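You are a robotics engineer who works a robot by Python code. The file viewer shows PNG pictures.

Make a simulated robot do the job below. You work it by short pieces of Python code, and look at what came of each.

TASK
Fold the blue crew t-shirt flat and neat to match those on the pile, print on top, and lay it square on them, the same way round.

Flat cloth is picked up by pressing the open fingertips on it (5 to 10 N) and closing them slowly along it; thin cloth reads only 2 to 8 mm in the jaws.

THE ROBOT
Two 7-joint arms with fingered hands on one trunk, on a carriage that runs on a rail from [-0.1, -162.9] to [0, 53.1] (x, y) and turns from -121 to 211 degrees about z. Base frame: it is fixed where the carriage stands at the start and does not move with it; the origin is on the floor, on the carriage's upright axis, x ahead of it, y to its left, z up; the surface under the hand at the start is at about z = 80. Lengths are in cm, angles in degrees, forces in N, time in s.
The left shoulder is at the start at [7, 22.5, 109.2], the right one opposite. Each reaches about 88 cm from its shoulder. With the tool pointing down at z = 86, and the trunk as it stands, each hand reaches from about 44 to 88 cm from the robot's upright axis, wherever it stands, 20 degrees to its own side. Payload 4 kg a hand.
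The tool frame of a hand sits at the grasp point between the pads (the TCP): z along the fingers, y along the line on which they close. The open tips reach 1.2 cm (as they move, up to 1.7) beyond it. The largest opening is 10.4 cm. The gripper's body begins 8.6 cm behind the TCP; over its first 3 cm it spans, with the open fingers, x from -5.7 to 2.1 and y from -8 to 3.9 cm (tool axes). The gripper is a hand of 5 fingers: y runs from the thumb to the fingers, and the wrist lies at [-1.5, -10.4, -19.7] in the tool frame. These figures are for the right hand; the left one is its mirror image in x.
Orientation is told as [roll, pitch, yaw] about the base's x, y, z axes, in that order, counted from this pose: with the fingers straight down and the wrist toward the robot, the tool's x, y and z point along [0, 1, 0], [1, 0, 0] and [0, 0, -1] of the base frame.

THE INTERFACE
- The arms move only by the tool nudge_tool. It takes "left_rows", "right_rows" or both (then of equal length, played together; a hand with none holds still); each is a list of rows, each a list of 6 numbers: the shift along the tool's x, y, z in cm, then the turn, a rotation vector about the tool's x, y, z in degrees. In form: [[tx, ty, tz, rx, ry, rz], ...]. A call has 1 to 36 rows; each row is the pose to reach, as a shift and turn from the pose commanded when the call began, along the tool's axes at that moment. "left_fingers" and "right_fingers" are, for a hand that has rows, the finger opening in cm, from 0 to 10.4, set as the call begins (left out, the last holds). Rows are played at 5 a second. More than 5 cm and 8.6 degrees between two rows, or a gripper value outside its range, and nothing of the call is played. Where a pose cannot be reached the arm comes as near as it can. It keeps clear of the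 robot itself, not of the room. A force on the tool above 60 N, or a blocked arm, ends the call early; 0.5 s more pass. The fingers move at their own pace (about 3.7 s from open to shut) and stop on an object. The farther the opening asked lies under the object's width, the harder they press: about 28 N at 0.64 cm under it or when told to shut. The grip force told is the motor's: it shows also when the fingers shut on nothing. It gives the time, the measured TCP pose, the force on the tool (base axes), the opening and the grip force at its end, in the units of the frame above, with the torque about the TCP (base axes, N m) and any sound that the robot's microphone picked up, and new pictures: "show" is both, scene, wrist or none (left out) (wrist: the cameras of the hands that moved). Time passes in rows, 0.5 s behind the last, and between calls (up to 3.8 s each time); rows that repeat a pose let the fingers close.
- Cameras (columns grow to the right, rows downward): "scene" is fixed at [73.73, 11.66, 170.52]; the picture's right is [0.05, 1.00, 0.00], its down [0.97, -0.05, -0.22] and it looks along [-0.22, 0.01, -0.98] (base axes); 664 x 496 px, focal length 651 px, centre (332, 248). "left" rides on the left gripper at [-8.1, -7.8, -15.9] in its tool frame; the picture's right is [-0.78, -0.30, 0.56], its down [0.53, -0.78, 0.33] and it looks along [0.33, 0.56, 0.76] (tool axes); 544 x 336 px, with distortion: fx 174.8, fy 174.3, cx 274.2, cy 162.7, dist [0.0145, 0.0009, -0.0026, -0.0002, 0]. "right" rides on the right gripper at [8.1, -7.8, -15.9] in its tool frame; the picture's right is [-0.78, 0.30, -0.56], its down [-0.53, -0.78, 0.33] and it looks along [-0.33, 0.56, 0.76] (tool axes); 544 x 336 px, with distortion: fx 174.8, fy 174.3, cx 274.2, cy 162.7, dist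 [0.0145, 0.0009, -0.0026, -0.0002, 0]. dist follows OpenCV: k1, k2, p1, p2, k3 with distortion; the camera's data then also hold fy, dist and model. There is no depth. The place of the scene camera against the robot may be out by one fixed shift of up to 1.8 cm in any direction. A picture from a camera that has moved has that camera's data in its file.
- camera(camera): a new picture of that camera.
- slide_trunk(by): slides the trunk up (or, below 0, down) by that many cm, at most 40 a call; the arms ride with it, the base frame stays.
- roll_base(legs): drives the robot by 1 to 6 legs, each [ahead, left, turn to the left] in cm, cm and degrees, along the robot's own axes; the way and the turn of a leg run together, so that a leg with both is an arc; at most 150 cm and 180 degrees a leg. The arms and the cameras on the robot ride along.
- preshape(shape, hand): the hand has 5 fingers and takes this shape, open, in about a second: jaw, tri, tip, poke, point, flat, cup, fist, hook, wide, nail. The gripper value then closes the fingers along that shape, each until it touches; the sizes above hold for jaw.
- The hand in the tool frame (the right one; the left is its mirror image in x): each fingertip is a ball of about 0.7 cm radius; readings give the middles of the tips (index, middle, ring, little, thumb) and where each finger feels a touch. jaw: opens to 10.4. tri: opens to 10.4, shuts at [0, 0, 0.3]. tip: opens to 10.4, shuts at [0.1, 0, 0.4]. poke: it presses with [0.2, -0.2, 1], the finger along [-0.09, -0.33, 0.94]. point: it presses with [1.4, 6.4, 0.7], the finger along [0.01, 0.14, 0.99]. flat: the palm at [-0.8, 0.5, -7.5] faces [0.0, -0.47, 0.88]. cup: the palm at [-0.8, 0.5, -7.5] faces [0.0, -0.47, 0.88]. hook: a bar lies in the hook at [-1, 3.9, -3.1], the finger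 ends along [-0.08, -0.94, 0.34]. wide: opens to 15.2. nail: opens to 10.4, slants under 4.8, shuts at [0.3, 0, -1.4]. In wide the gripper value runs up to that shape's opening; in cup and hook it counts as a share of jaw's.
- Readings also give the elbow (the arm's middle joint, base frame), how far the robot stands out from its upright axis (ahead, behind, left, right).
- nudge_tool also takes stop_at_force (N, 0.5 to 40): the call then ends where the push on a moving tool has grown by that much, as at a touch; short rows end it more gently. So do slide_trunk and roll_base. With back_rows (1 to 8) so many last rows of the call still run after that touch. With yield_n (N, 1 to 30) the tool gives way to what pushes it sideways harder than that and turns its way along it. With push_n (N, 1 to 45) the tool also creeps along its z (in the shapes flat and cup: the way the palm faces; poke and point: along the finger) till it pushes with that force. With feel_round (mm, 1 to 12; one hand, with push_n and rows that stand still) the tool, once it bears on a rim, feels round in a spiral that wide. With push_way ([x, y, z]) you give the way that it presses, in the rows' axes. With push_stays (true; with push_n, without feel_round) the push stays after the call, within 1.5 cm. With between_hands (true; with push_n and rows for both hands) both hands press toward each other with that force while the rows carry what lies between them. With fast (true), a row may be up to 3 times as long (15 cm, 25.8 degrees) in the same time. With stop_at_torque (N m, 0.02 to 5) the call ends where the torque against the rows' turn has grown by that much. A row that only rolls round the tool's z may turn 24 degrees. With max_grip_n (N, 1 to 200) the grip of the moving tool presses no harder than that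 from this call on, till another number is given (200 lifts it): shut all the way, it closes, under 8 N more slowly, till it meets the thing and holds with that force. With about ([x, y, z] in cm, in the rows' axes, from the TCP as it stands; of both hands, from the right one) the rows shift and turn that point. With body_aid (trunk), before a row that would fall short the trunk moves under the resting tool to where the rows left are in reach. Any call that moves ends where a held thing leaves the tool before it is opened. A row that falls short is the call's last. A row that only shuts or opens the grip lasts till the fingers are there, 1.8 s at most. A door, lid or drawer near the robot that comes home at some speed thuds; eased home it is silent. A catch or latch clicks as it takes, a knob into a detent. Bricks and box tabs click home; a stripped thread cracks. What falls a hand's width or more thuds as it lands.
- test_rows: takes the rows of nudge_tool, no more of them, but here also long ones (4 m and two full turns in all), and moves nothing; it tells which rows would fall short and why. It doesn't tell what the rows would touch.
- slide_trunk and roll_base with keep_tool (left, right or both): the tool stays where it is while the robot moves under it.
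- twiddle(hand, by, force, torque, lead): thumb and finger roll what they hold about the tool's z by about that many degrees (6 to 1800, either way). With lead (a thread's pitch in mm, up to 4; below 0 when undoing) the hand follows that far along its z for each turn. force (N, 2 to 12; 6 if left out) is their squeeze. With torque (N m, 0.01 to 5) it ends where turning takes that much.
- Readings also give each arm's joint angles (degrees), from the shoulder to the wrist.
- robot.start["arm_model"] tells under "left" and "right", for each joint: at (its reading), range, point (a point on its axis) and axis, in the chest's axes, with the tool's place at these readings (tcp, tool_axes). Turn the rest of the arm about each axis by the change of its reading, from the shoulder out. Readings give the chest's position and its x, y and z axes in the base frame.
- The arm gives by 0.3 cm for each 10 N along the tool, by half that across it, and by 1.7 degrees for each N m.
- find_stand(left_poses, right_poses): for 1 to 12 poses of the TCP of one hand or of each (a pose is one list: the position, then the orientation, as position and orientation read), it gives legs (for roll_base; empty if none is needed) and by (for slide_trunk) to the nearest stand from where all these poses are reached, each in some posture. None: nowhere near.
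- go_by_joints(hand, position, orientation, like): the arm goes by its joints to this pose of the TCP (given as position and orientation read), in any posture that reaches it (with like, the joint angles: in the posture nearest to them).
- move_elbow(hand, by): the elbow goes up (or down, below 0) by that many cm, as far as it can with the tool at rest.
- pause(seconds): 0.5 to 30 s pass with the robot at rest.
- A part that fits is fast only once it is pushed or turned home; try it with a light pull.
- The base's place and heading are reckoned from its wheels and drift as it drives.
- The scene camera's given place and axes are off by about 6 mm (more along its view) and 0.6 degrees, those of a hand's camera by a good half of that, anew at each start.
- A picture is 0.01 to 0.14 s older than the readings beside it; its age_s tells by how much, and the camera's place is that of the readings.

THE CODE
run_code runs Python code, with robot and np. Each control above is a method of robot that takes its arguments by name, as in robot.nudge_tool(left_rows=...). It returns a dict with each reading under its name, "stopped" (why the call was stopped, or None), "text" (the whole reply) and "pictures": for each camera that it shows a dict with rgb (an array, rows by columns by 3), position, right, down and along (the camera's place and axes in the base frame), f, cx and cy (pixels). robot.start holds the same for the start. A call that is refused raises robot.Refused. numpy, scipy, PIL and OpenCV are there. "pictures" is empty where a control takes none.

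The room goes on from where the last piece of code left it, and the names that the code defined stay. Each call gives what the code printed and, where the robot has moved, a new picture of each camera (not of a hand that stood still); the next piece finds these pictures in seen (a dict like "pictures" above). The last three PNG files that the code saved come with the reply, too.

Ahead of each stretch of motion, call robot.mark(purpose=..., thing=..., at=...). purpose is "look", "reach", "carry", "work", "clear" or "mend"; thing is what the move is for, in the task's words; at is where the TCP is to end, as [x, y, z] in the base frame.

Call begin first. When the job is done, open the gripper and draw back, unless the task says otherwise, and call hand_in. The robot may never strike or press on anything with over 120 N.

Request:
begin()

```text
The code runs in /workdir/runs/start0.
time_s: 0.0
left_position: [49.06, 38.73, 112.38]
left_orientation: [0.0, -0.1, 0.0]
left_ft_force: [0.0, 0.0, 0.0]
left_moment: [0.0, 0.0, 0.0]
left_width: 10.37
left_finger_force: 0.0
left_shape: jaw
left_fingertips: [[-0.6, 5.77, 0.28], [1.12, 5.86, 0.39], [2.77, 6.01, -0.01], [4.31, 5.71, -1.89], [0.02, -5.91, 0.23]]
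left_joint angles: [95.9, 72.7, -54.1, 106.2, 83.1, -98.1, 30.2]
left_elbow: [18.5, 54.5, 111.5]
right_position: [48.24, -11.17, 109.93]
right_orientation: [0.1, 0.0, 0.1]
right_ft_force: [0.0, 0.0, 0.0]
right_moment: [0.0, 0.0, 0.0]
right_width: 10.37
right_finger_force: 0.0
right_shape: jaw
right_fingertips: [[0.59, 5.78, 0.28], [-1.16, 5.89, 0.38], [-2.72, 5.92, -0.04], [-4.36, 5.71, -1.91], [0.04, -5.88, 0.12]]
right_joint angles: [114.3, 40.1, -79.1, 116.3, -97.5, 96.6, -105.2]
right_elbow: [31.7, -42.9, 120.7]
trunk travel left (down, up): [-58.7, 35.3]
robot x, y, heading: [0.26, -0.44, -0.0]
stands out: [57.0, 23.0, 75.0, 185.0]
chest position: [-0.0, -0.0, 109.16]
chest axes: [[1.0, 0.0, 0.0], [0.0, 1.0, 0.0], [0.0, 0.0, 1.0]]
at 0 s; pictures: scene, right, left
```

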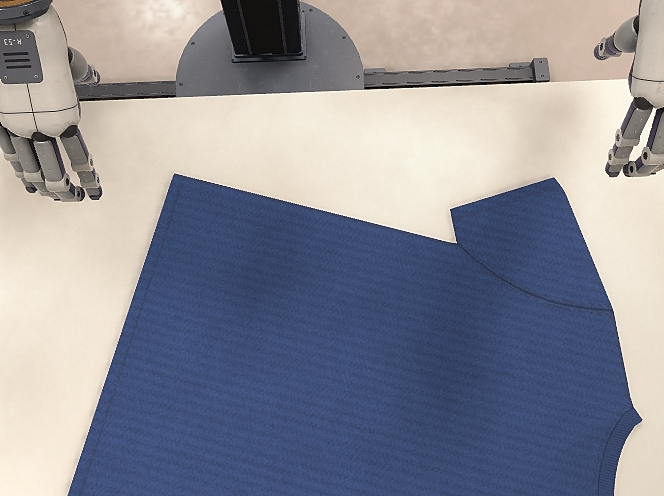

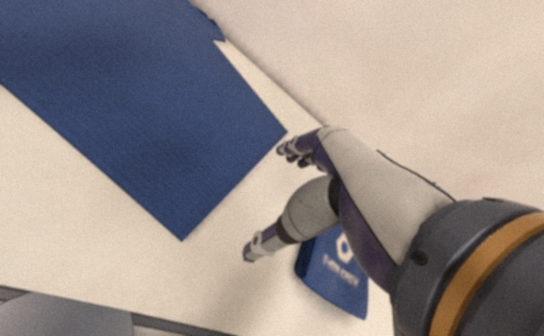

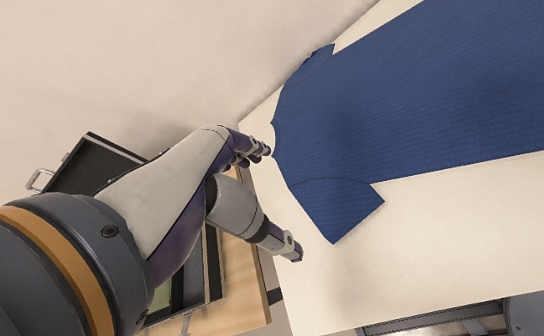

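```python
import cv2, json
from PIL import Image
s=robot.start
print(s.keys())
for k,p in s['pictures'].items():
    print(k,{a:(b if a!='rgb' else b.shape) for a,b in p.items()})
print(s['arm_model'])
print(s['text'])
for k,p in s['pictures'].items():
    im=Image.fromarray(p['rgb']); im.resize((im.width*2,im.height*2),Image.LANCZOS).save(f'start_{k}.png')
```

```text
dict_keys(['stopped', 'text', 'time_s', 'left_position', 'left_orientation', 'left_ft_force', 'left_moment', 'left_width', 'left_finger_force', 'left_shape', 'left_fingertips', 'left_joint angles', 'left_elbow', 'right_position', 'right_orientation', 'right_ft_force', 'right_moment', 'right_width', 'right_finger_force', 'right_shape', 'right_fingertips', 'right_joint angles', 'right_elbow', 'trunk travel left (down, up)', 'robot x, y, heading', 'stands out', 'chest position', 'chest axes', 'pictures', 'arm_model'])
scene {'position': array([ 73.73,  11.66, 170.52]), 'right': array([0.0537, 0.9986, 0.    ]), 'down': array([ 0.9741, -0.0524, -0.2199]), 'along': array([-0.2195,  0.0118, -0.9755]), 'f': 650.8, 'cx': 332.0, 'cy': 248.0, 'age_s': 0.028, 'rgb': (496, 664, 3)}
right {'position': array([ 40.42,  -3.09, 125.86]), 'right': array([ 0.2961, -0.7769,  0.5556]), 'down': array([-0.7755, -0.5351, -0.335 ]), 'along': array([ 0.5576, -0.3317, -0.761 ]), 'f': 174.8, 'cx': 274.2, 'cy': 162.7, 'fy': 174.3, 'dist': array([ 0.0145,  0.0009, -0.0026, -0.0002,  0.    ]), 'model': 'radial', 'age_s': 0.015, 'rgb': (336, 544, 3)}
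left {'position': array([ 41.16,  30.61, 128.25]), 'right': array([-0.2939, -0.7756, -0.5587]), 'down': array([-0.7756,  0.535 , -0.3348]), 'along': array([ 0.5586,  0.3349, -0.7588]), 'f': 174.8, 'cx': 274.2, 'cy': 162.7, 'fy': 174.3, 'dist': array([ 0.0145,  0.0009, -0.0026, -0.0002,  0.    ]), 'model': 'radial', 'age_s': 0.022, 'rgb': (336, 544, 3)}
{'left': {'at': [95.94, 72.65, -54.07, 106.19, 83.06, -98.12, 30.19], 'range': [[-66.0, 170.0], [-23.0, 147.0], [-147.0, 147.0], [2.0, 144.0], [-164.0, 164.0], [-115.0, 115.0], [-172.0, 172.0]], 'point': [[7.0, 15.5, 0.0], [7.0, 22.5, 0.0], [10.02, 32.24, 0.32], [18.49, 54.47, 2.38], [25.57, 51.07, 9.25], [38.57, 40.24, 22.93], [41.89, 40.24, 18.54]], 'axis': [[0.0, -1.0, 0.0], [-0.1035, 0.0, 0.9946], [-0.2965, -0.9545, -0.0309], [0.641, -0.175, -0.7474], [-0.5972, 0.4979, -0.6288], [-0.4012, -0.8643, -0.3033], [-0.6032, 0.0001, 0.7976]], 'slides': [False, False, False, False, False, False, False], 'tcp': [49.05, 38.74, 3.22], 'tool_axes': [[0.0001, 1.0, 0.0], [1.0, -0.0001, 0.0017], [0.0017, 0.0, -1.0]]}, 'right': {'at': [114.34, 40.09, -79.07, 116.27, -97.46, 96.56, -105.19], 'range': [[-66.0, 170.0], [-23.0, 147.0], [-147.0, 147.0], [2.0, 144.0], [-164.0, 164.0], [-115.0, 115.0], [-172.0, 172.0]], 'point': [[7.0, -15.5, 0.0], [7.0, -22.5, 0.0], [14.11, -29.07, 3.22], [31.69, -42.89, 11.59], [34.8, -33.57, 15.09], [37.8, -12.71, 20.5], [41.11, -12.7, 16.11]], 'axis': [[0.0, -1.0, 0.0], [0.4121, 0.0, -0.9111], [0.697, -0.644, 0.3153], [-0.5159, -0.145, 0.8443], [0.1381, 0.9586, 0.249], [-0.7713, 0.2618, -0.5801], [0.6015, 0.0017, -0.7989]], 'slides': [False, False, False, False, False, False, False], 'tcp': [48.23, -11.17, 0.78], 'tool_axes': [[-0.0012, 1.0, 0.0012], [1.0, 0.0012, -0.0004], [-0.0004, 0.0012, -1.0]]}}
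time_s: 0.0
left_position: [49.06, 38.73, 112.38]
left_orientation: [0.0, -0.1, 0.0]
left_ft_force: [0.0, 0.0, 0.0]
left_moment: [0.0, 0.0, 0.0]
left_width: 10.37
left_finger_force: 0.0
left_shape: jaw
left_fingertips: [[-0.6, 5.77, 0.28], [1.12, 5.86, 0.39], [2.77, 6.01, -0.01], [4.31, 5.71, -1.89], [0.02, -5.91, 0.23]]
left_joint angles: [95.9, 72.7, -54.1, 106.2, 83.1, -98.1, 30.2]
left_elbow: [18.5, 54.5, 111.5]
right_position: [48.24, -11.17, 109.93]
right_orientation: [0.1, 0.0, 0.1]
right_ft_force: [0.0, 0.0, 0.0]
right_moment: [0.0, 0.0, 0.0]
right_width: 10.37
right_finger_force: 0.0
right_shape: jaw
right_fingertips: [[0.59, 5.78, 0.28], [-1.16, 5.89, 0.38], [-2.72, 5.92, -0.04], [-4.36, 5.71, -1.91], [0.04, -5.88, 0.12]]
right_joint angles: [114.3, 40.1, -79.1, 116.3, -97.5, 96.6, -105.2]
right_elbow: [31.7, -42.9, 120.7]
trunk travel left (down, up): [-58.7, 35.3]
robot x, y, heading: [0.26, -0.44, -0.0]
stands out: [57.0, 23.0, 75.0, 185.0]
chest position: [-0.0, -0.0, 109.16]
chest axes: [[1.0, 0.0, 0.0], [0.0, 1.0, 0.0], [0.0, 0.0, 1.0]]
at 0 s; pictures: start_scene.png, start_right.png, start_left.png
```

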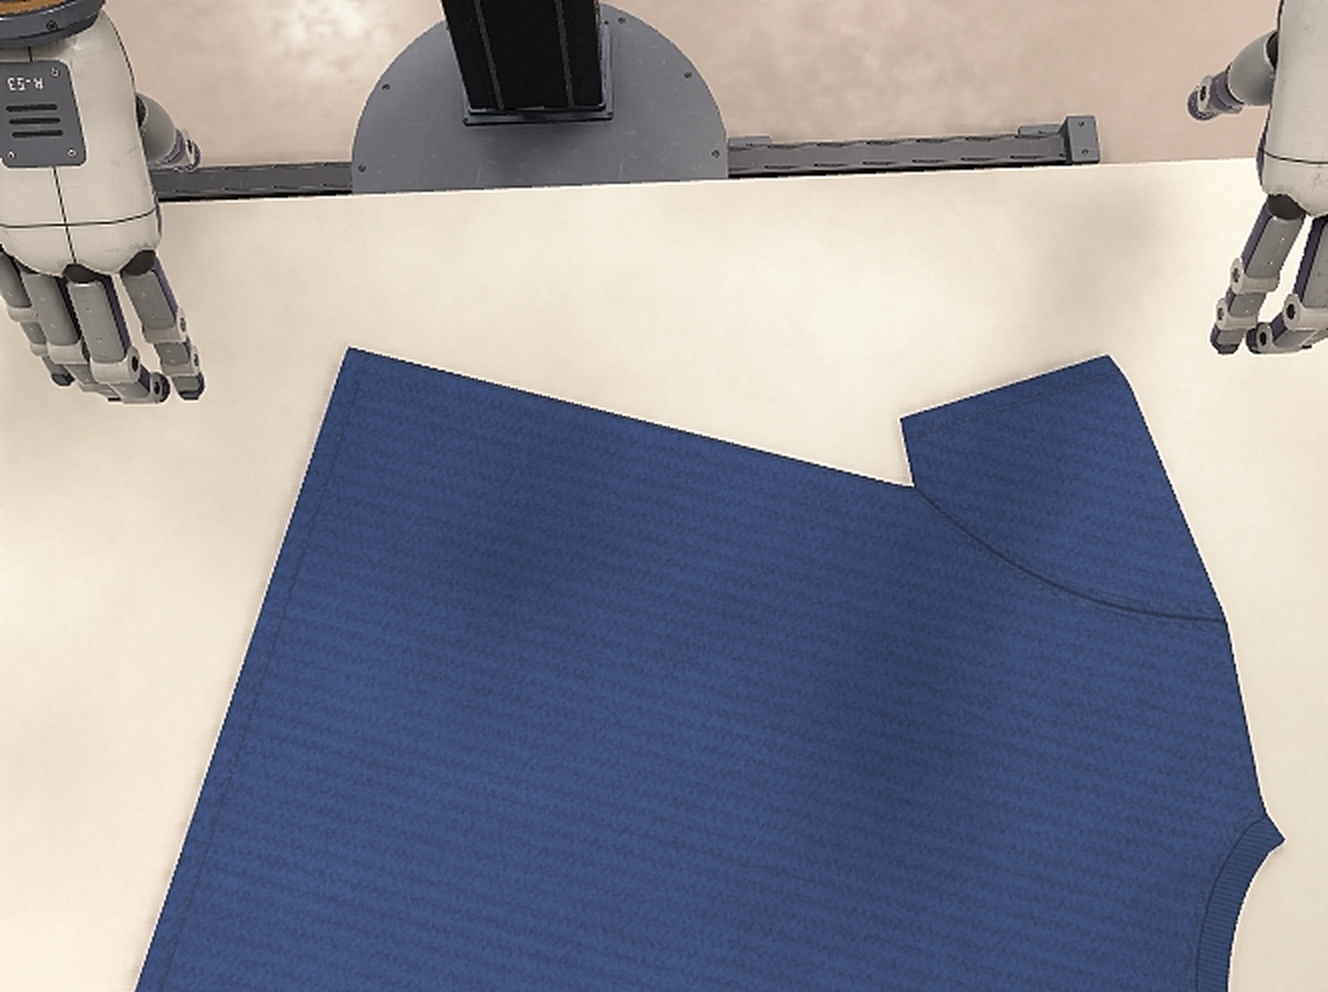

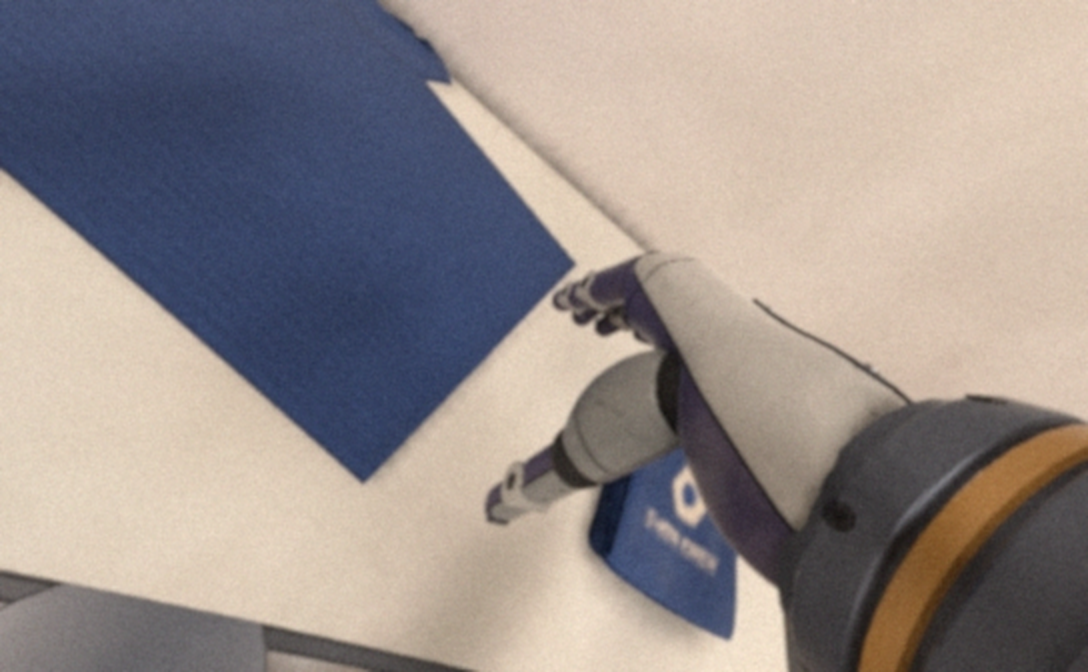

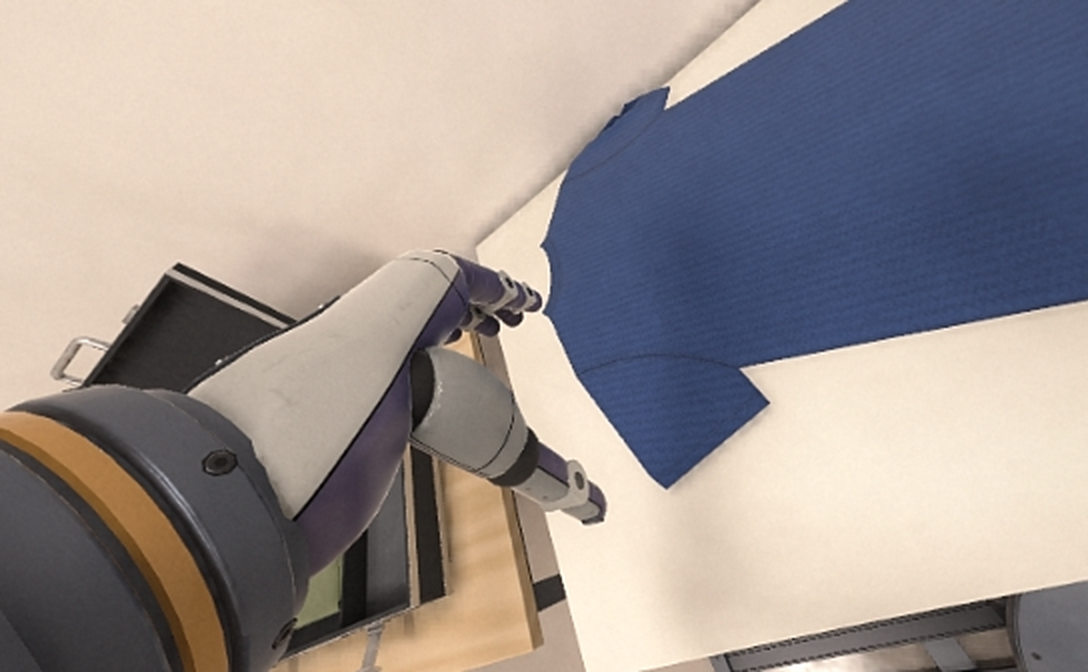

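```python
def proj(p,P):
    P=np.asarray(P,float); d=P-p['position']
    x=d@p['right']; y=d@p['down']; z=d@p['along']
    z=np.where(z>1e-3,z,np.nan)
    a=x/z;b=y/z
    if 'dist' in p:
        k1,k2,p1,p2,k3=p['dist']; r2=a*a+b*b
        rad=1+k1*r2+k2*r2**2+k3*r2**3
        a,b=a*rad+2*p1*a*b+p2*(r2+2*a*a), b*rad+p1*(r2+2*b*b)+2*p2*a*b
    return np.stack([p['f']*a+p['cx'],p.get('fy',p['f'])*b+p['cy']],-1)
def ray(p,uv):
    uv=np.asarray(uv,float).reshape(-1,1,2)
    K=np.array([[p['f'],0,p['cx']],[0,p.get('fy',p['f']),p['cy']],[0,0,1]])
    n=cv2.undistortPoints(uv,K,np.array(p.get('dist',np.zeros(5)),float)).reshape(-1,2)
    return n[:,:1]*p['right']+n[:,1:]*p['down']+p['along']
def bp(p,uv,z=80):
    r=ray(p,uv); t=(z-p['position'][2])/r[:,2]
    return p['position']+r*t[:,None]
def ortho(p,xr=(15,125),yr=(-90,70),z=80,sc=7,grid=10,name=None):
    # up = +x, left = +y (as the robot sees)
    xs=xr[1]-(np.arange(int((xr[1]-xr[0])*sc))+.5)/sc
    ys=yr[1]-(np.arange(int((yr[1]-yr[0])*sc))+.5)/sc
    X,Y=np.meshgrid(xs,ys,indexing='ij')
    uv=proj(p,np.stack([X,Y,np.full_like(X,z)],-1))
    uv=np.nan_to_num(uv,nan=-100).astype(np.float32)
    im=cv2.remap(p['rgb'],uv[...,0],uv[...,1],cv2.INTER_CUBIC)
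    im=np.ascontiguousarray(im)
    if grid:
        ov=im.copy()
        for x in range(int(np.ceil(xr[0]/grid)*grid),int(xr[1])+1,grid):
            r=int((xr[1]-x)*sc); cv2.line(ov,(0,r),(im.shape[1],r),(255,60,60),1); cv2.putText(im,str(x),(2,r-2),0,.4,(255,0,0),1);cv2.putText(ov,str(x),(2,r-2),0,.4,(255,0,0),1)
        for y in range(int(np.ceil(yr[0]/grid)*grid),int(yr[1])+1,grid):
            c=int((yr[1]-y)*sc); cv2.line(ov,(c,0),(c,im.shape[0]),(255,60,60),1); cv2.putText(im,str(y),(c+2,12),0,.4,(255,0,0),1);cv2.putText(ov,str(y),(c+2,12),0,.4,(255,0,0),1)
        im=cv2.addWeighted(im,.65,ov,.35,0)
    if name: Image.fromarray(im).save(name)
    return im
P0=s['pictures']
for k in P0: ortho(P0[k],name=f'o_{k}.png')
```

```text
at 0 s; pictures: o_scene.png, o_right.png, o_left.png
```

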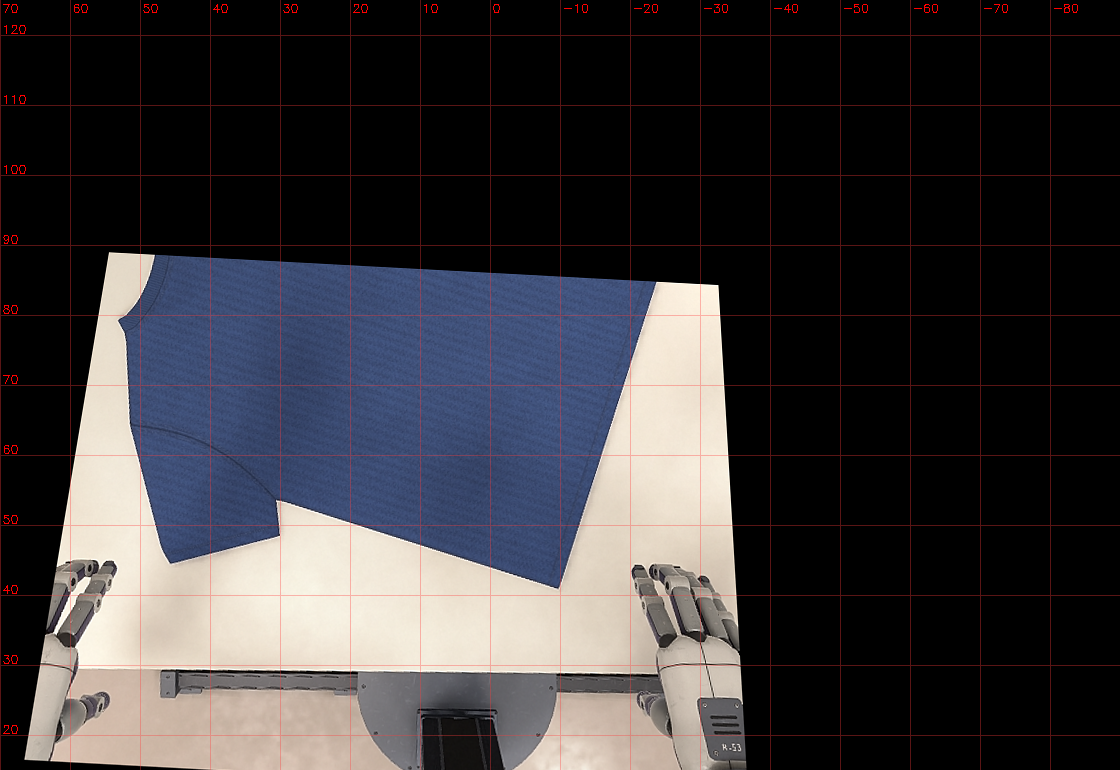

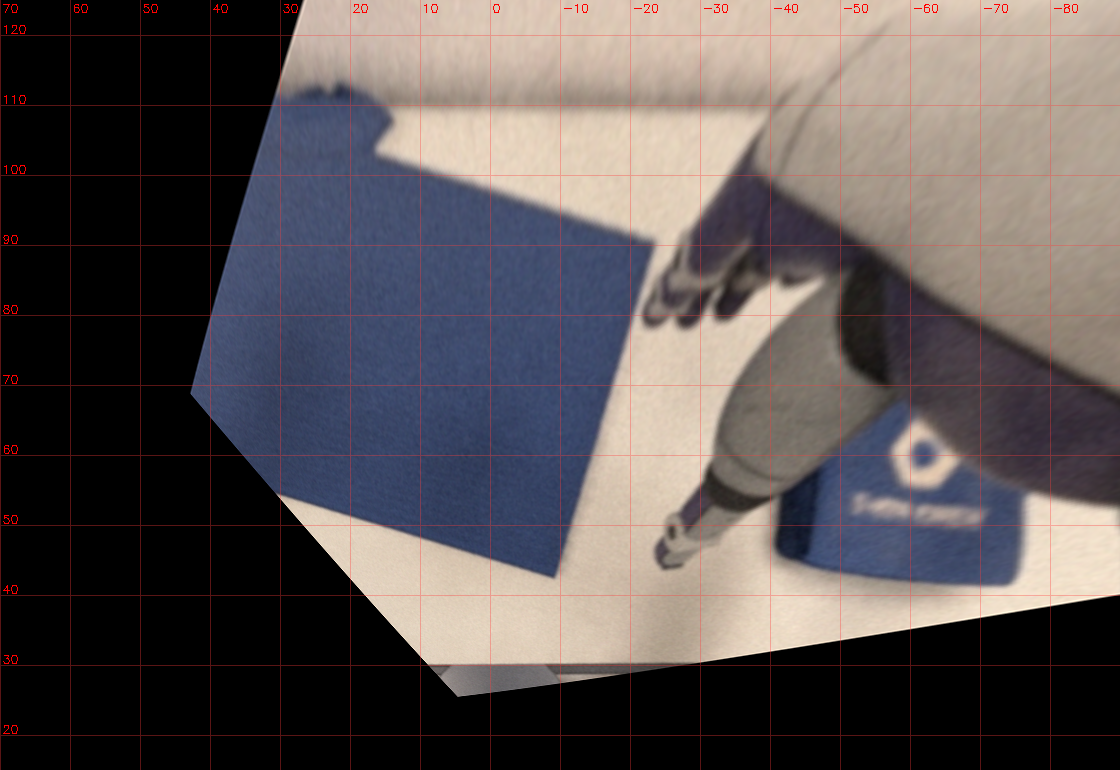

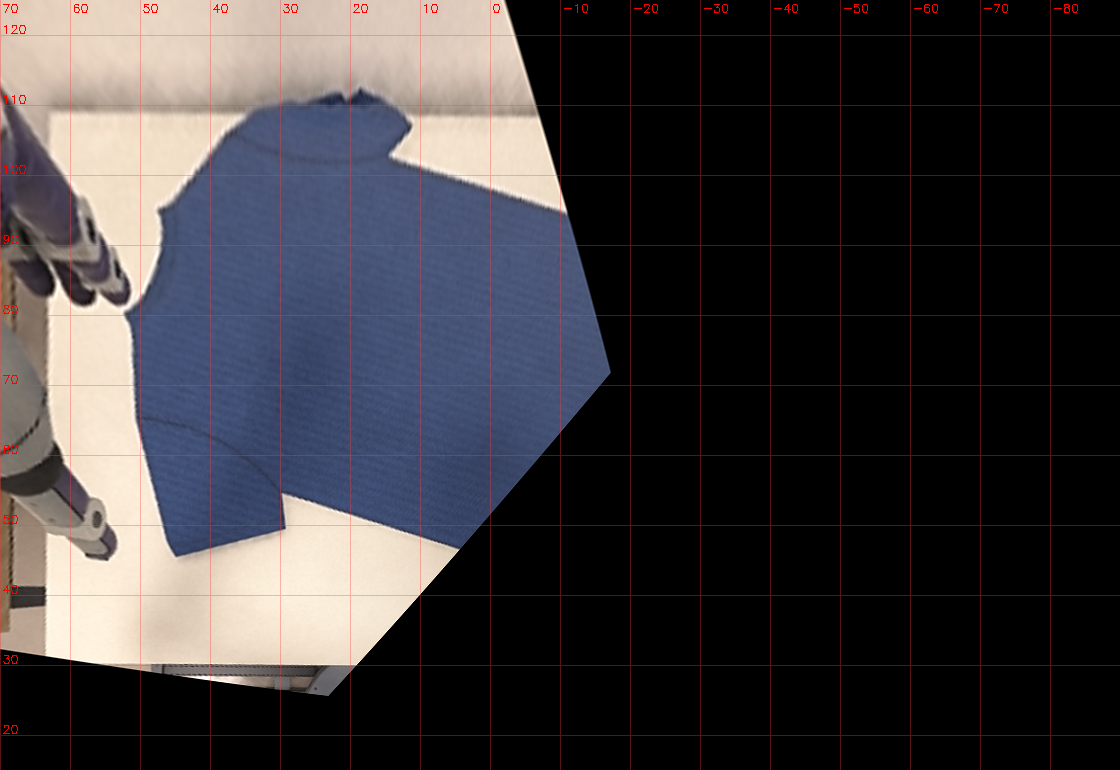

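```python
from scipy.spatial.transform import Rotation as Rot, Slerp
from scipy.optimize import least_squares
R0=np.array([[0,1,0],[1,0,0],[0,0,-1.]])
def Rm(o): return Rot.from_euler('xyz',o,degrees=True).as_matrix()@R0
def eul(R): return Rot.from_matrix(R@R0.T).as_euler('xyz',degrees=True)
ST=dict(s)
def upd(r,verbose=True):
    ST.update({k:v for k,v in r.items() if k not in('pictures',)})
    if verbose:
        print('t',r.get('time_s'),'stopped',r.get('stopped'))
        for h in('left','right'):
            print(' ',h,r.get(h+'_position'),r.get(h+'_orientation'),'F',r.get(h+'_ft_force'),'w',r.get(h+'_width'),'g',r.get(h+'_finger_force'),'q',r.get(h+'_joint angles'))
    return r
def pose(h): return np.array(ST[h+'_position'],float),Rm(ST[h+'_orientation'])
def torows(h,poses,start=None):
    p0,Q0=start or pose(h)
    return [list(map(float,np.r_[Q0.T@(np.asarray(p)-p0),Rot.from_matrix(Q0.T@Q).as_rotvec(degrees=True)])) for p,Q in poses]
def smooth(t): return t*t*(3-2*t)
def seg(a,b,n,ease=False):
    sl=Slerp([0,1],Rot.from_matrix([a[1],b[1]]))
    ts=np.arange(1,n+1)/n
    if ease: ts=0.5*ts+0.5*smooth(ts)
    return [(np.asarray(a[0])*(1-t)+np.asarray(b[0])*t,sl(min(t,1)).as_matrix()) for t in ts]
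def nneed(a,b,step=4,ang=6.5):
    return int(np.ceil(max(np.linalg.norm(np.asarray(a[0])-b[0])/step,np.degrees(Rot.from_matrix(a[1].T@b[1]).magnitude())/ang,1)))
AM=s['arm_model']
def fk(h,q,full=False):
    m=AM[h]; R=np.eye(3); t=np.zeros(3); pts=[]
    for i in range(7):
        a=np.array(m['axis'][i]);a=a/np.linalg.norm(a); p=np.array(m['point'][i])
        pts.append(R@p+t)
        Ri=Rot.from_rotvec(a*np.radians(q[i]-m['at'][i])).as_matrix()
        t=R@(p-Ri@p)+t; R=R@Ri
    P=R@np.array(m['tcp'])+t; Q=R@np.array(m['tool_axes']).T
    return (P,Q,np.array(pts)) if full else (P,Q)
def ik(h,p,Q,q0,base=(0,0,0,109.16),reg=0.003):
    Rb=Rot.from_euler('z',base[2],degrees=True).as_matrix()
    pc=Rb.T@(np.asarray(p,float)-[base[0],base[1],base[3]]); Qc=Rb.T@Q
    rg=np.array(AM[h]['range']); lo=rg[:,0]+3; hi=rg[:,1]-3
    q0=np.clip(q0,lo+.01,hi-.01)
    def f(q):
        P,R=fk(h,q)
        return np.r_[P-pc,Rot.from_matrix(R@Qc.T).as_rotvec()*30,reg*(q-q0)]
    r=least_squares(f,q0,bounds=(lo,hi),max_nfev=60)
    return r.x,np.linalg.norm(r.fun[:6])
tgt=(np.array([55,-56,110.]),Rm([0,0,-22]))
path=seg(pose('right'),tgt,14,True)
print(robot.test_rows(right_rows=torows('right',path))['text'])
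def campose(h,p,Q):
    p0=P0[h]; pp,QQ=np.array(s[h+'_position']),Rm(s[h+'_orientation'])
    c=dict(p0); D=Q@QQ.T
    c['position']=p+D@(p0['position']-pp)
    for k in('right','down','along'): c[k]=D@p0[k]
    return c
c=campose('right',*tgt)
print(c['position'],proj(c,[[42,-40,85],[42,-72,85],[80,-40,85],[80,-72,85]]))
```

```text
every row is in reach
right fingertips at the last pose, as now bent (base frame): [[60.6, -57.6, 109.7], [60.0, -59.2, 109.6], [59.4, -60.8, 110.0], [58.6, -62.1, 111.9], [49.5, -53.8, 109.8]]
[ 50.80484875 -45.54580779 125.91584968] [[ 76.92465621 310.81298217]
 [271.35415154 277.34283836]
 [149.76927598  98.72797572]
 [270.04305568 138.55622408]]
at 0 s; pictures: scene
```

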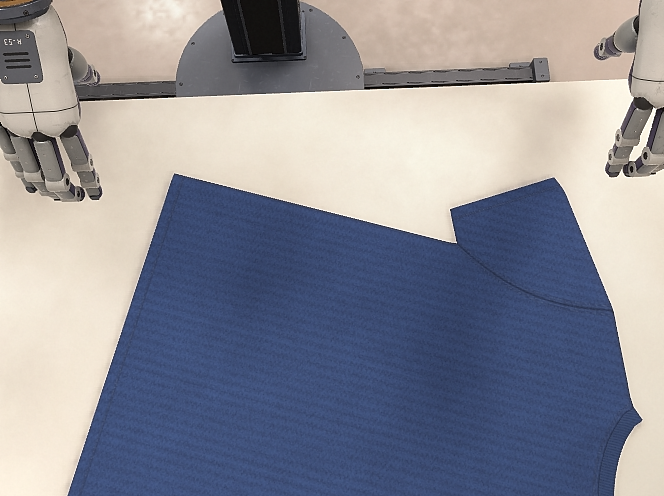

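```python
tgt=(np.array([55,-58,109.]),Rm([0,0,-22]))
path=seg(pose('right'),tgt,14,True)
robot.mark(purpose='look',thing='the pile of folded t-shirts',at=[55,-58,109])
r=upd(robot.nudge_tool(right_rows=torows('right',path),show='wrist'))
def avgcam(name,n=6):
    ps=[robot.camera(camera=name)['pictures'][name] for _ in range(n)]
    p=dict(ps[-1]); p['rgb']=np.mean([q['rgb'] for q in ps],0).round().astype(np.uint8); return p
PP=avgcam('right')
im=Image.fromarray(PP['rgb']); im.resize((im.width*2,im.height*2),Image.LANCZOS).save('pile.png')
ortho(PP,xr=(25,95),yr=(-90,-20),z=84,sc=13,grid=5,name='o_pile.png')
```

```text
t 3.4 stopped None
  left [49.06, 38.74, 112.38] [0.0, -0.1, 0.0] F [0.0, 0.0, -0.1] w 10.37 g 0.1 q [96.0, 72.6, -54.0, 106.1, 83.1, -98.2, 30.2]
  right [54.96, -57.99, 109.06] [-0.2, 0.1, -22.1] F [-0.3, 0.1, 0.2] w 10.37 g 0.0 q [110.6, 75.2, -81.1, 78.0, -105.7, 85.3, -158.4]
at 3 s; pictures: scene, right, pile.png, o_pile.png
```

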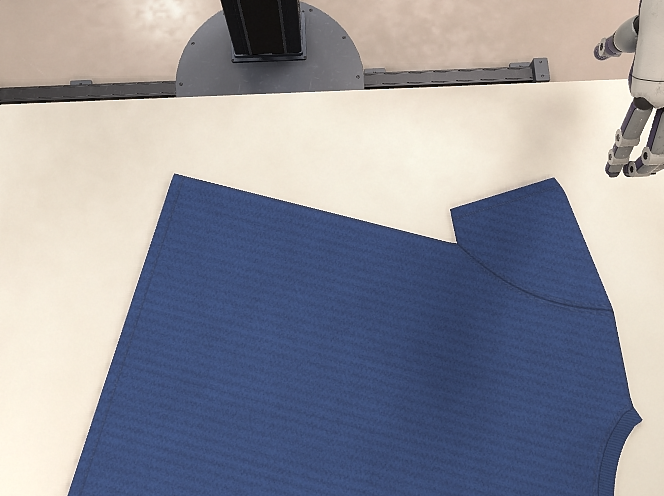

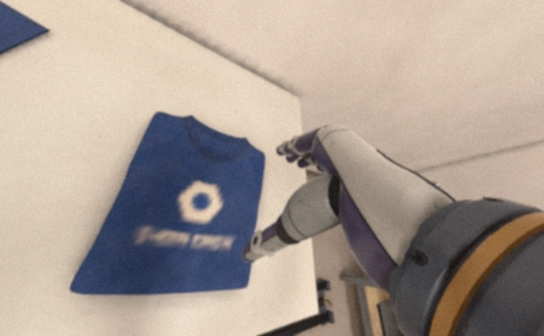

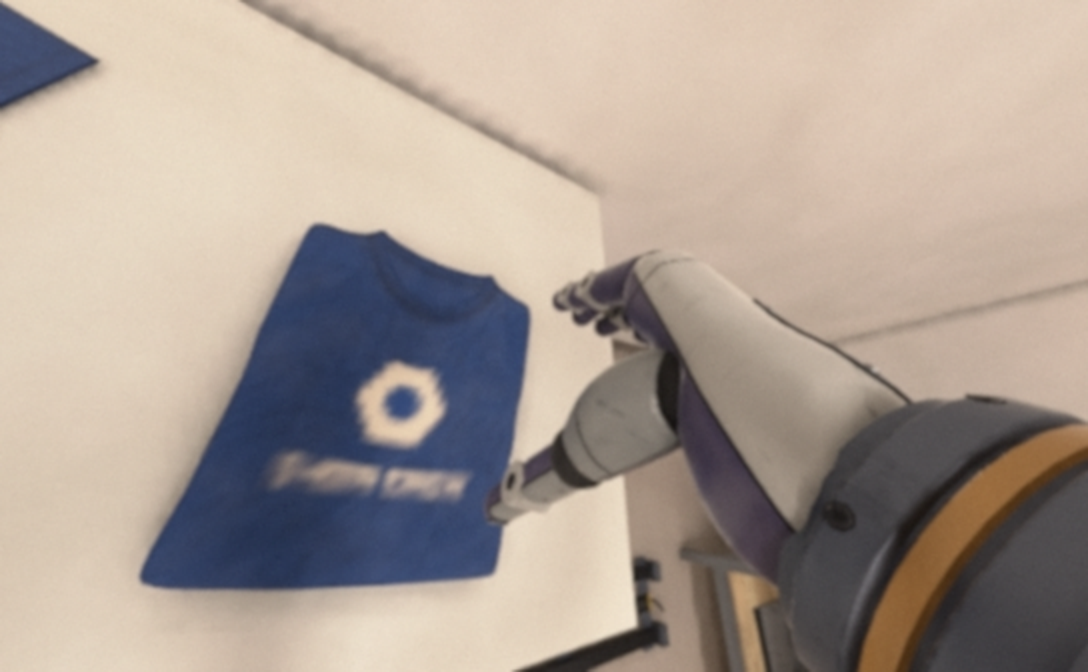

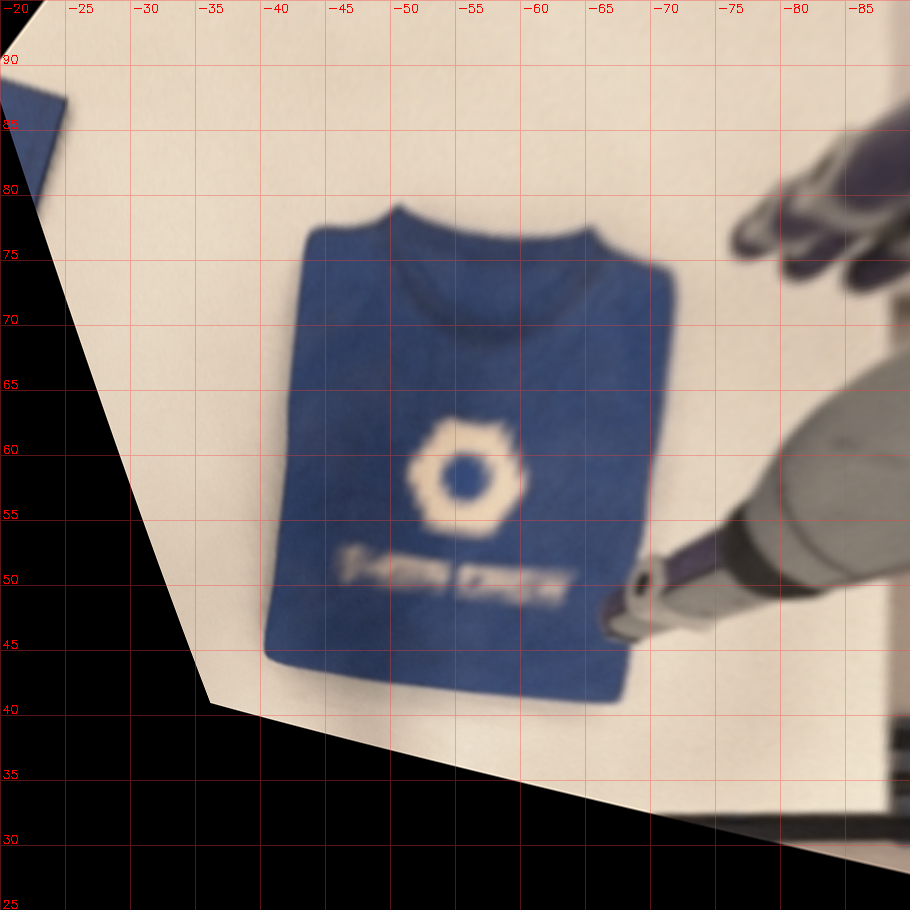

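```python
def tri(obs):
    A=np.zeros((3,3));b=np.zeros(3)
    for p,uv in obs:
        d=ray(p,uv)[0];d/=np.linalg.norm(d);M=np.eye(3)-np.outer(d,d);A+=M;b+=M@p['position']
    X=np.linalg.solve(A,b)
    return X.round(2),[ (proj(p,X)-uv).round(1) for p,uv in obs]
print('logo',tri([(P0['right'],(344.5,245.5)),(PP,(200.3,201.3))]))
print('near right corner',tri([(P0['right'],(365,318)),(PP,(247,287))]))
print('far hem corner',tri([(P0['right'],(287,131.5)),(PP,(49,30.5))]))
print('near hem',tri([(P0['right'],(181.5,241)),(P0['scene'],(174.5,173.5))]))
print('sleeve corner',tri([(P0['left'],(334,244.5)),(P0['scene'],(554.5,177.5))]))
print('sleeve corner2',tri([(P0['left'],(384.5,201.5)),(P0['scene'],(450.5,209))]))
for z in (84,85,86):
    print(z,bp(PP,[(70,291),(248,288),(265.5,153),(156,112),(191.5,115),(246,138),(200.3,201.3)],z).round(1)[:,:2].tolist())
def crop(p,box,f,name):
    im=Image.fromarray(p['rgb']).crop(box); im.resize((im.width*f,im.height*f),Image.BICUBIC).save(name)
crop(P0['right'],(280,210,390,330),8,'c1.png')
PL=avgcam('left')
crop(PL,(230,20,380,150),7,'c2.png')
ortho(PL,xr=(35,120),yr=(-10,65),sc=11,grid=5,name='c3.png')
```

```text
logo (array([ 58.18, -55.43,  85.2 ]), [array([-0. ,  0.7]), array([-0.1, -1. ])])
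near right corner (array([ 41.42, -67.16,  84.95]), [array([0.5, 1.5]), array([-0.5, -1.7])])
far hem corner (array([ 90.28, -23.34,  80.29]), [array([ 0.3, -0.5]), array([0.2, 1.3])])
near hem (array([42.31, -8.77, 83.72]), [array([0.1, 0. ]), array([0.1, 0. ])])
sleeve corner (array([45.2 , 44.48, 82.15]), [array([-2. ,  0.3]), array([-3.5, -0.1])])
sleeve corner2 (array([49.07, 29.51, 82.32]), [array([-1.1, -0. ]), array([-1.3, -0.5])])
84 [[44.4, -40.5], [40.7, -68.0], [74.3, -72.3], [77.0, -43.8], [79.2, -50.7], [77.4, -65.7], [58.2, -55.7]]
85 [[44.6, -40.7], [40.9, -67.5], [73.7, -71.7], [76.4, -43.8], [78.5, -50.7], [76.8, -65.2], [58.0, -55.5]]
86 [[44.7, -40.9], [41.1, -67.0], [73.2, -71.1], [75.7, -43.9], [77.8, -50.6], [76.1, -64.8], [57.8, -55.3]]
at 3 s; pictures: c1.png, c2.png, c3.png
```

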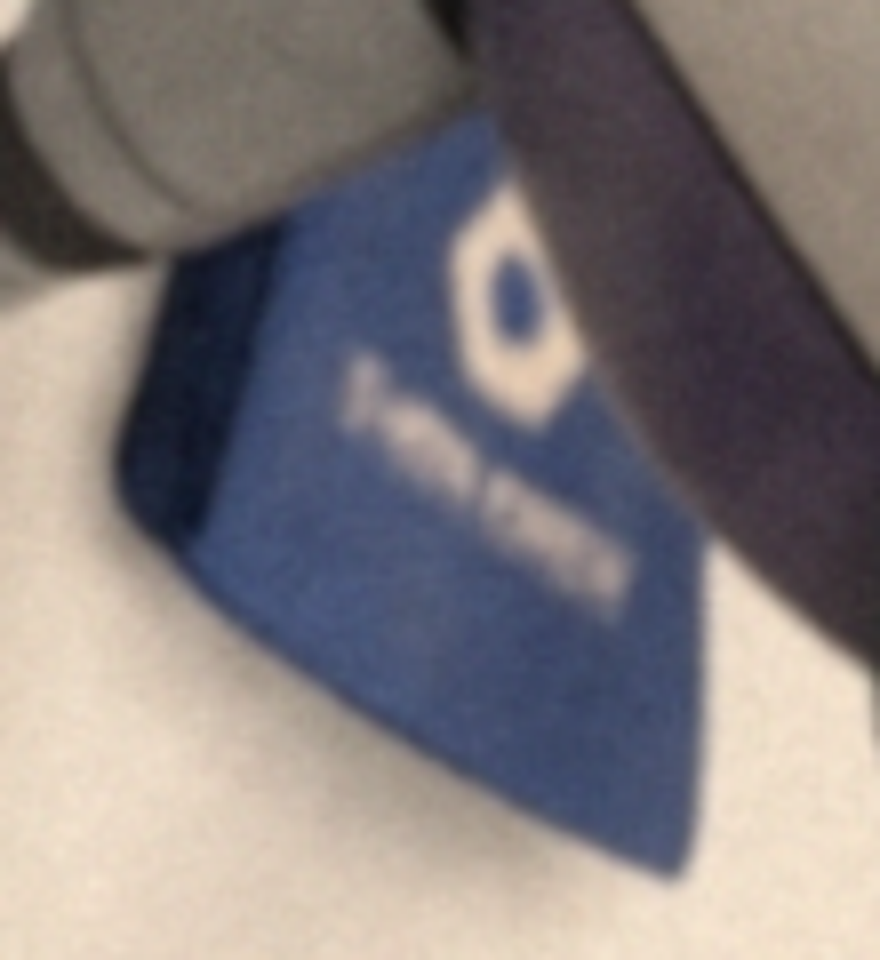

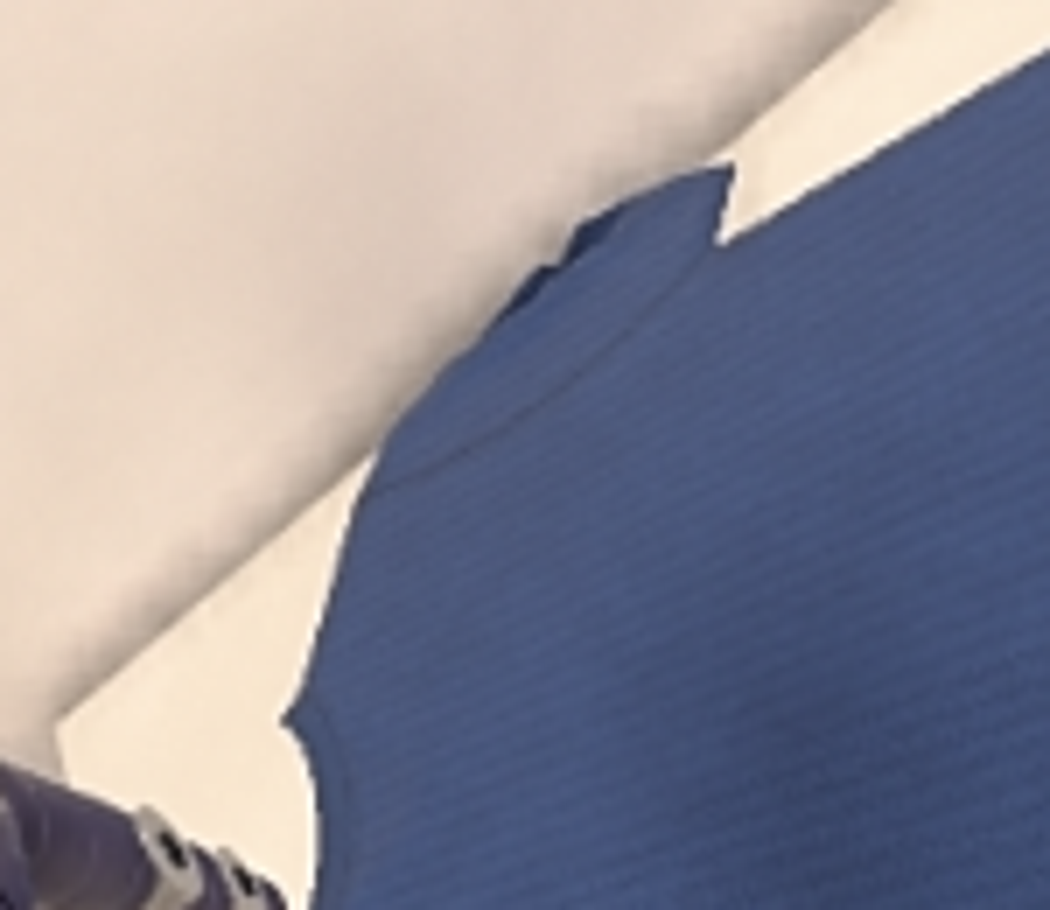

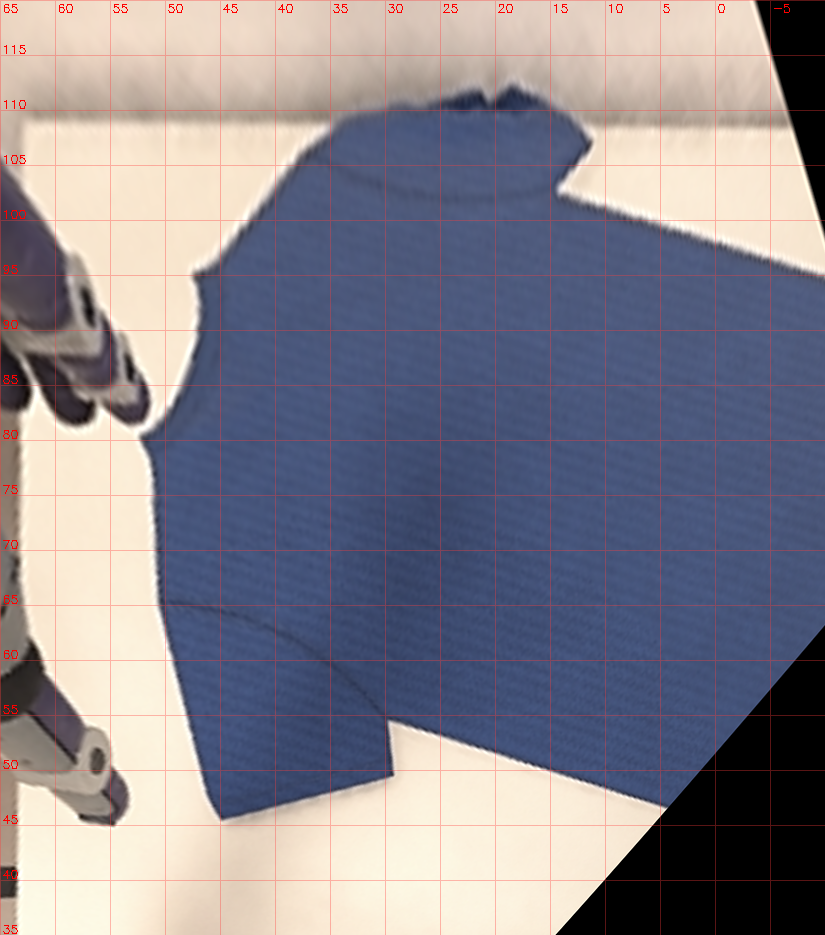

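```python
def tips(h,st=None):
    st=st or ST
    p=np.array(st[h+'_position']);Q=Rm(st[h+'_orientation'])
    return p+np.array(st[h+'_fingertips'])@Q.T
im=cv2.resize(P0['scene']['rgb'],None,fx=4,fy=4,interpolation=cv2.INTER_CUBIC)
for h in('left','right'):
    uv=proj(P0['scene'],tips(h,s)); print(h,uv.round(1).tolist())
    for a in uv: cv2.circle(im,(int(a[0]*4),int(a[1]*4)),30,(255,0,0),2)
Image.fromarray(np.hstack([im[100:900,0:500],im[100:900,-400:]])).save('c1.png')
ims=[]
for h in('left','right'):
    im=cv2.resize(P0[h]['rgb'],None,fx=5,fy=5,interpolation=cv2.INTER_CUBIC)
    T=tips(h,s);uv=proj(P0[h],T)
    for a,t in zip(uv,T): cv2.circle(im,(int(a[0]*5),int(a[1]*5)),int(5*175*.7/((t-P0[h]['position'])@P0[h]['along'])),(255,0,0),1)
    ims.append(im[600:1400,1100:1650])
Image.fromarray(np.hstack(ims)).save('c2.png')
def shift(path,d): return [(p+np.array(d),Q) for p,Q in path]
for dz in (15,22,30):
    out={}
    for h,w in(('left',[([48.5,42.5,82],[0,0,-5]),([15,30,86],[0,0,10]),([36,30,101],[0,0,10]),([58,30,83],[0,15,10])]),('right',[([45,-7.5,82],[0,0,-17]),([28,-20,85],[0,0,0]),([36,-20,90],[0,0,0]),([44,-20,83],[0,15,0])])):
        P=[(np.array(a,float)-[0,0,dz],Rm(b)) for a,b in w]
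        print(dz,h,robot.test_rows(**{h+'_rows':torows(h,P)})['text'].split('fingertips')[0])
```

```text
left [[601.2, 174.4], [619.0, 174.7], [638.5, 173.9], [664.2, 163.1], [590.5, 61.2]]
right [[93.4, 200.3], [75.8, 202.6], [58.0, 202.5], [32.4, 195.6], [90.3, 89.7]]
15 left left hand would fall short: row 2, 3, 4 (row 2: joint 4 at its end (1 is at the shoulder); short by 11.2 cm and 5.0 degrees; another posture of the arm reaches the last pose; with body_aid the robot looks for a place from which the rows are in reach)
left 
15 right right hand would fall short: row 2, 3 (row 2: joint 3, 5 at its end (1 is at the shoulder); short by 7.6 cm and 6.0 degrees; another posture of the arm reaches the last pose; with body_aid the robot looks for a place from which the rows are in reach)
right 
22 left left hand would fall short: row 3, 4 (row 3: joint 4 at its end (1 is at the shoulder); short by 22.0 cm and 0.0 degrees; another posture of the arm reaches the last pose; with body_aid the robot looks for a place from which the rows are in reach)
left 
22 right right hand would fall short: row 2, 3, 4 (row 2: joint 3, 5 at its end (1 is at the shoulder); short by 10.8 cm and 9.0 degrees; another posture of the arm reaches the last pose; with body_aid the robot looks for a place from which the rows are in reach)
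right 
30 left every row is in reach
left 
30 right right hand would fall short: row 2, 3, 4 (row 2: joint 3, 5 at its end (1 is at the shoulder); short by 13.9 cm and 11.0 degrees; another posture of the arm reaches the last pose; with body_aid the robot looks for a place from which the rows are in reach)
right
at 3 s; pictures: scene, c1.png, c2.png
```

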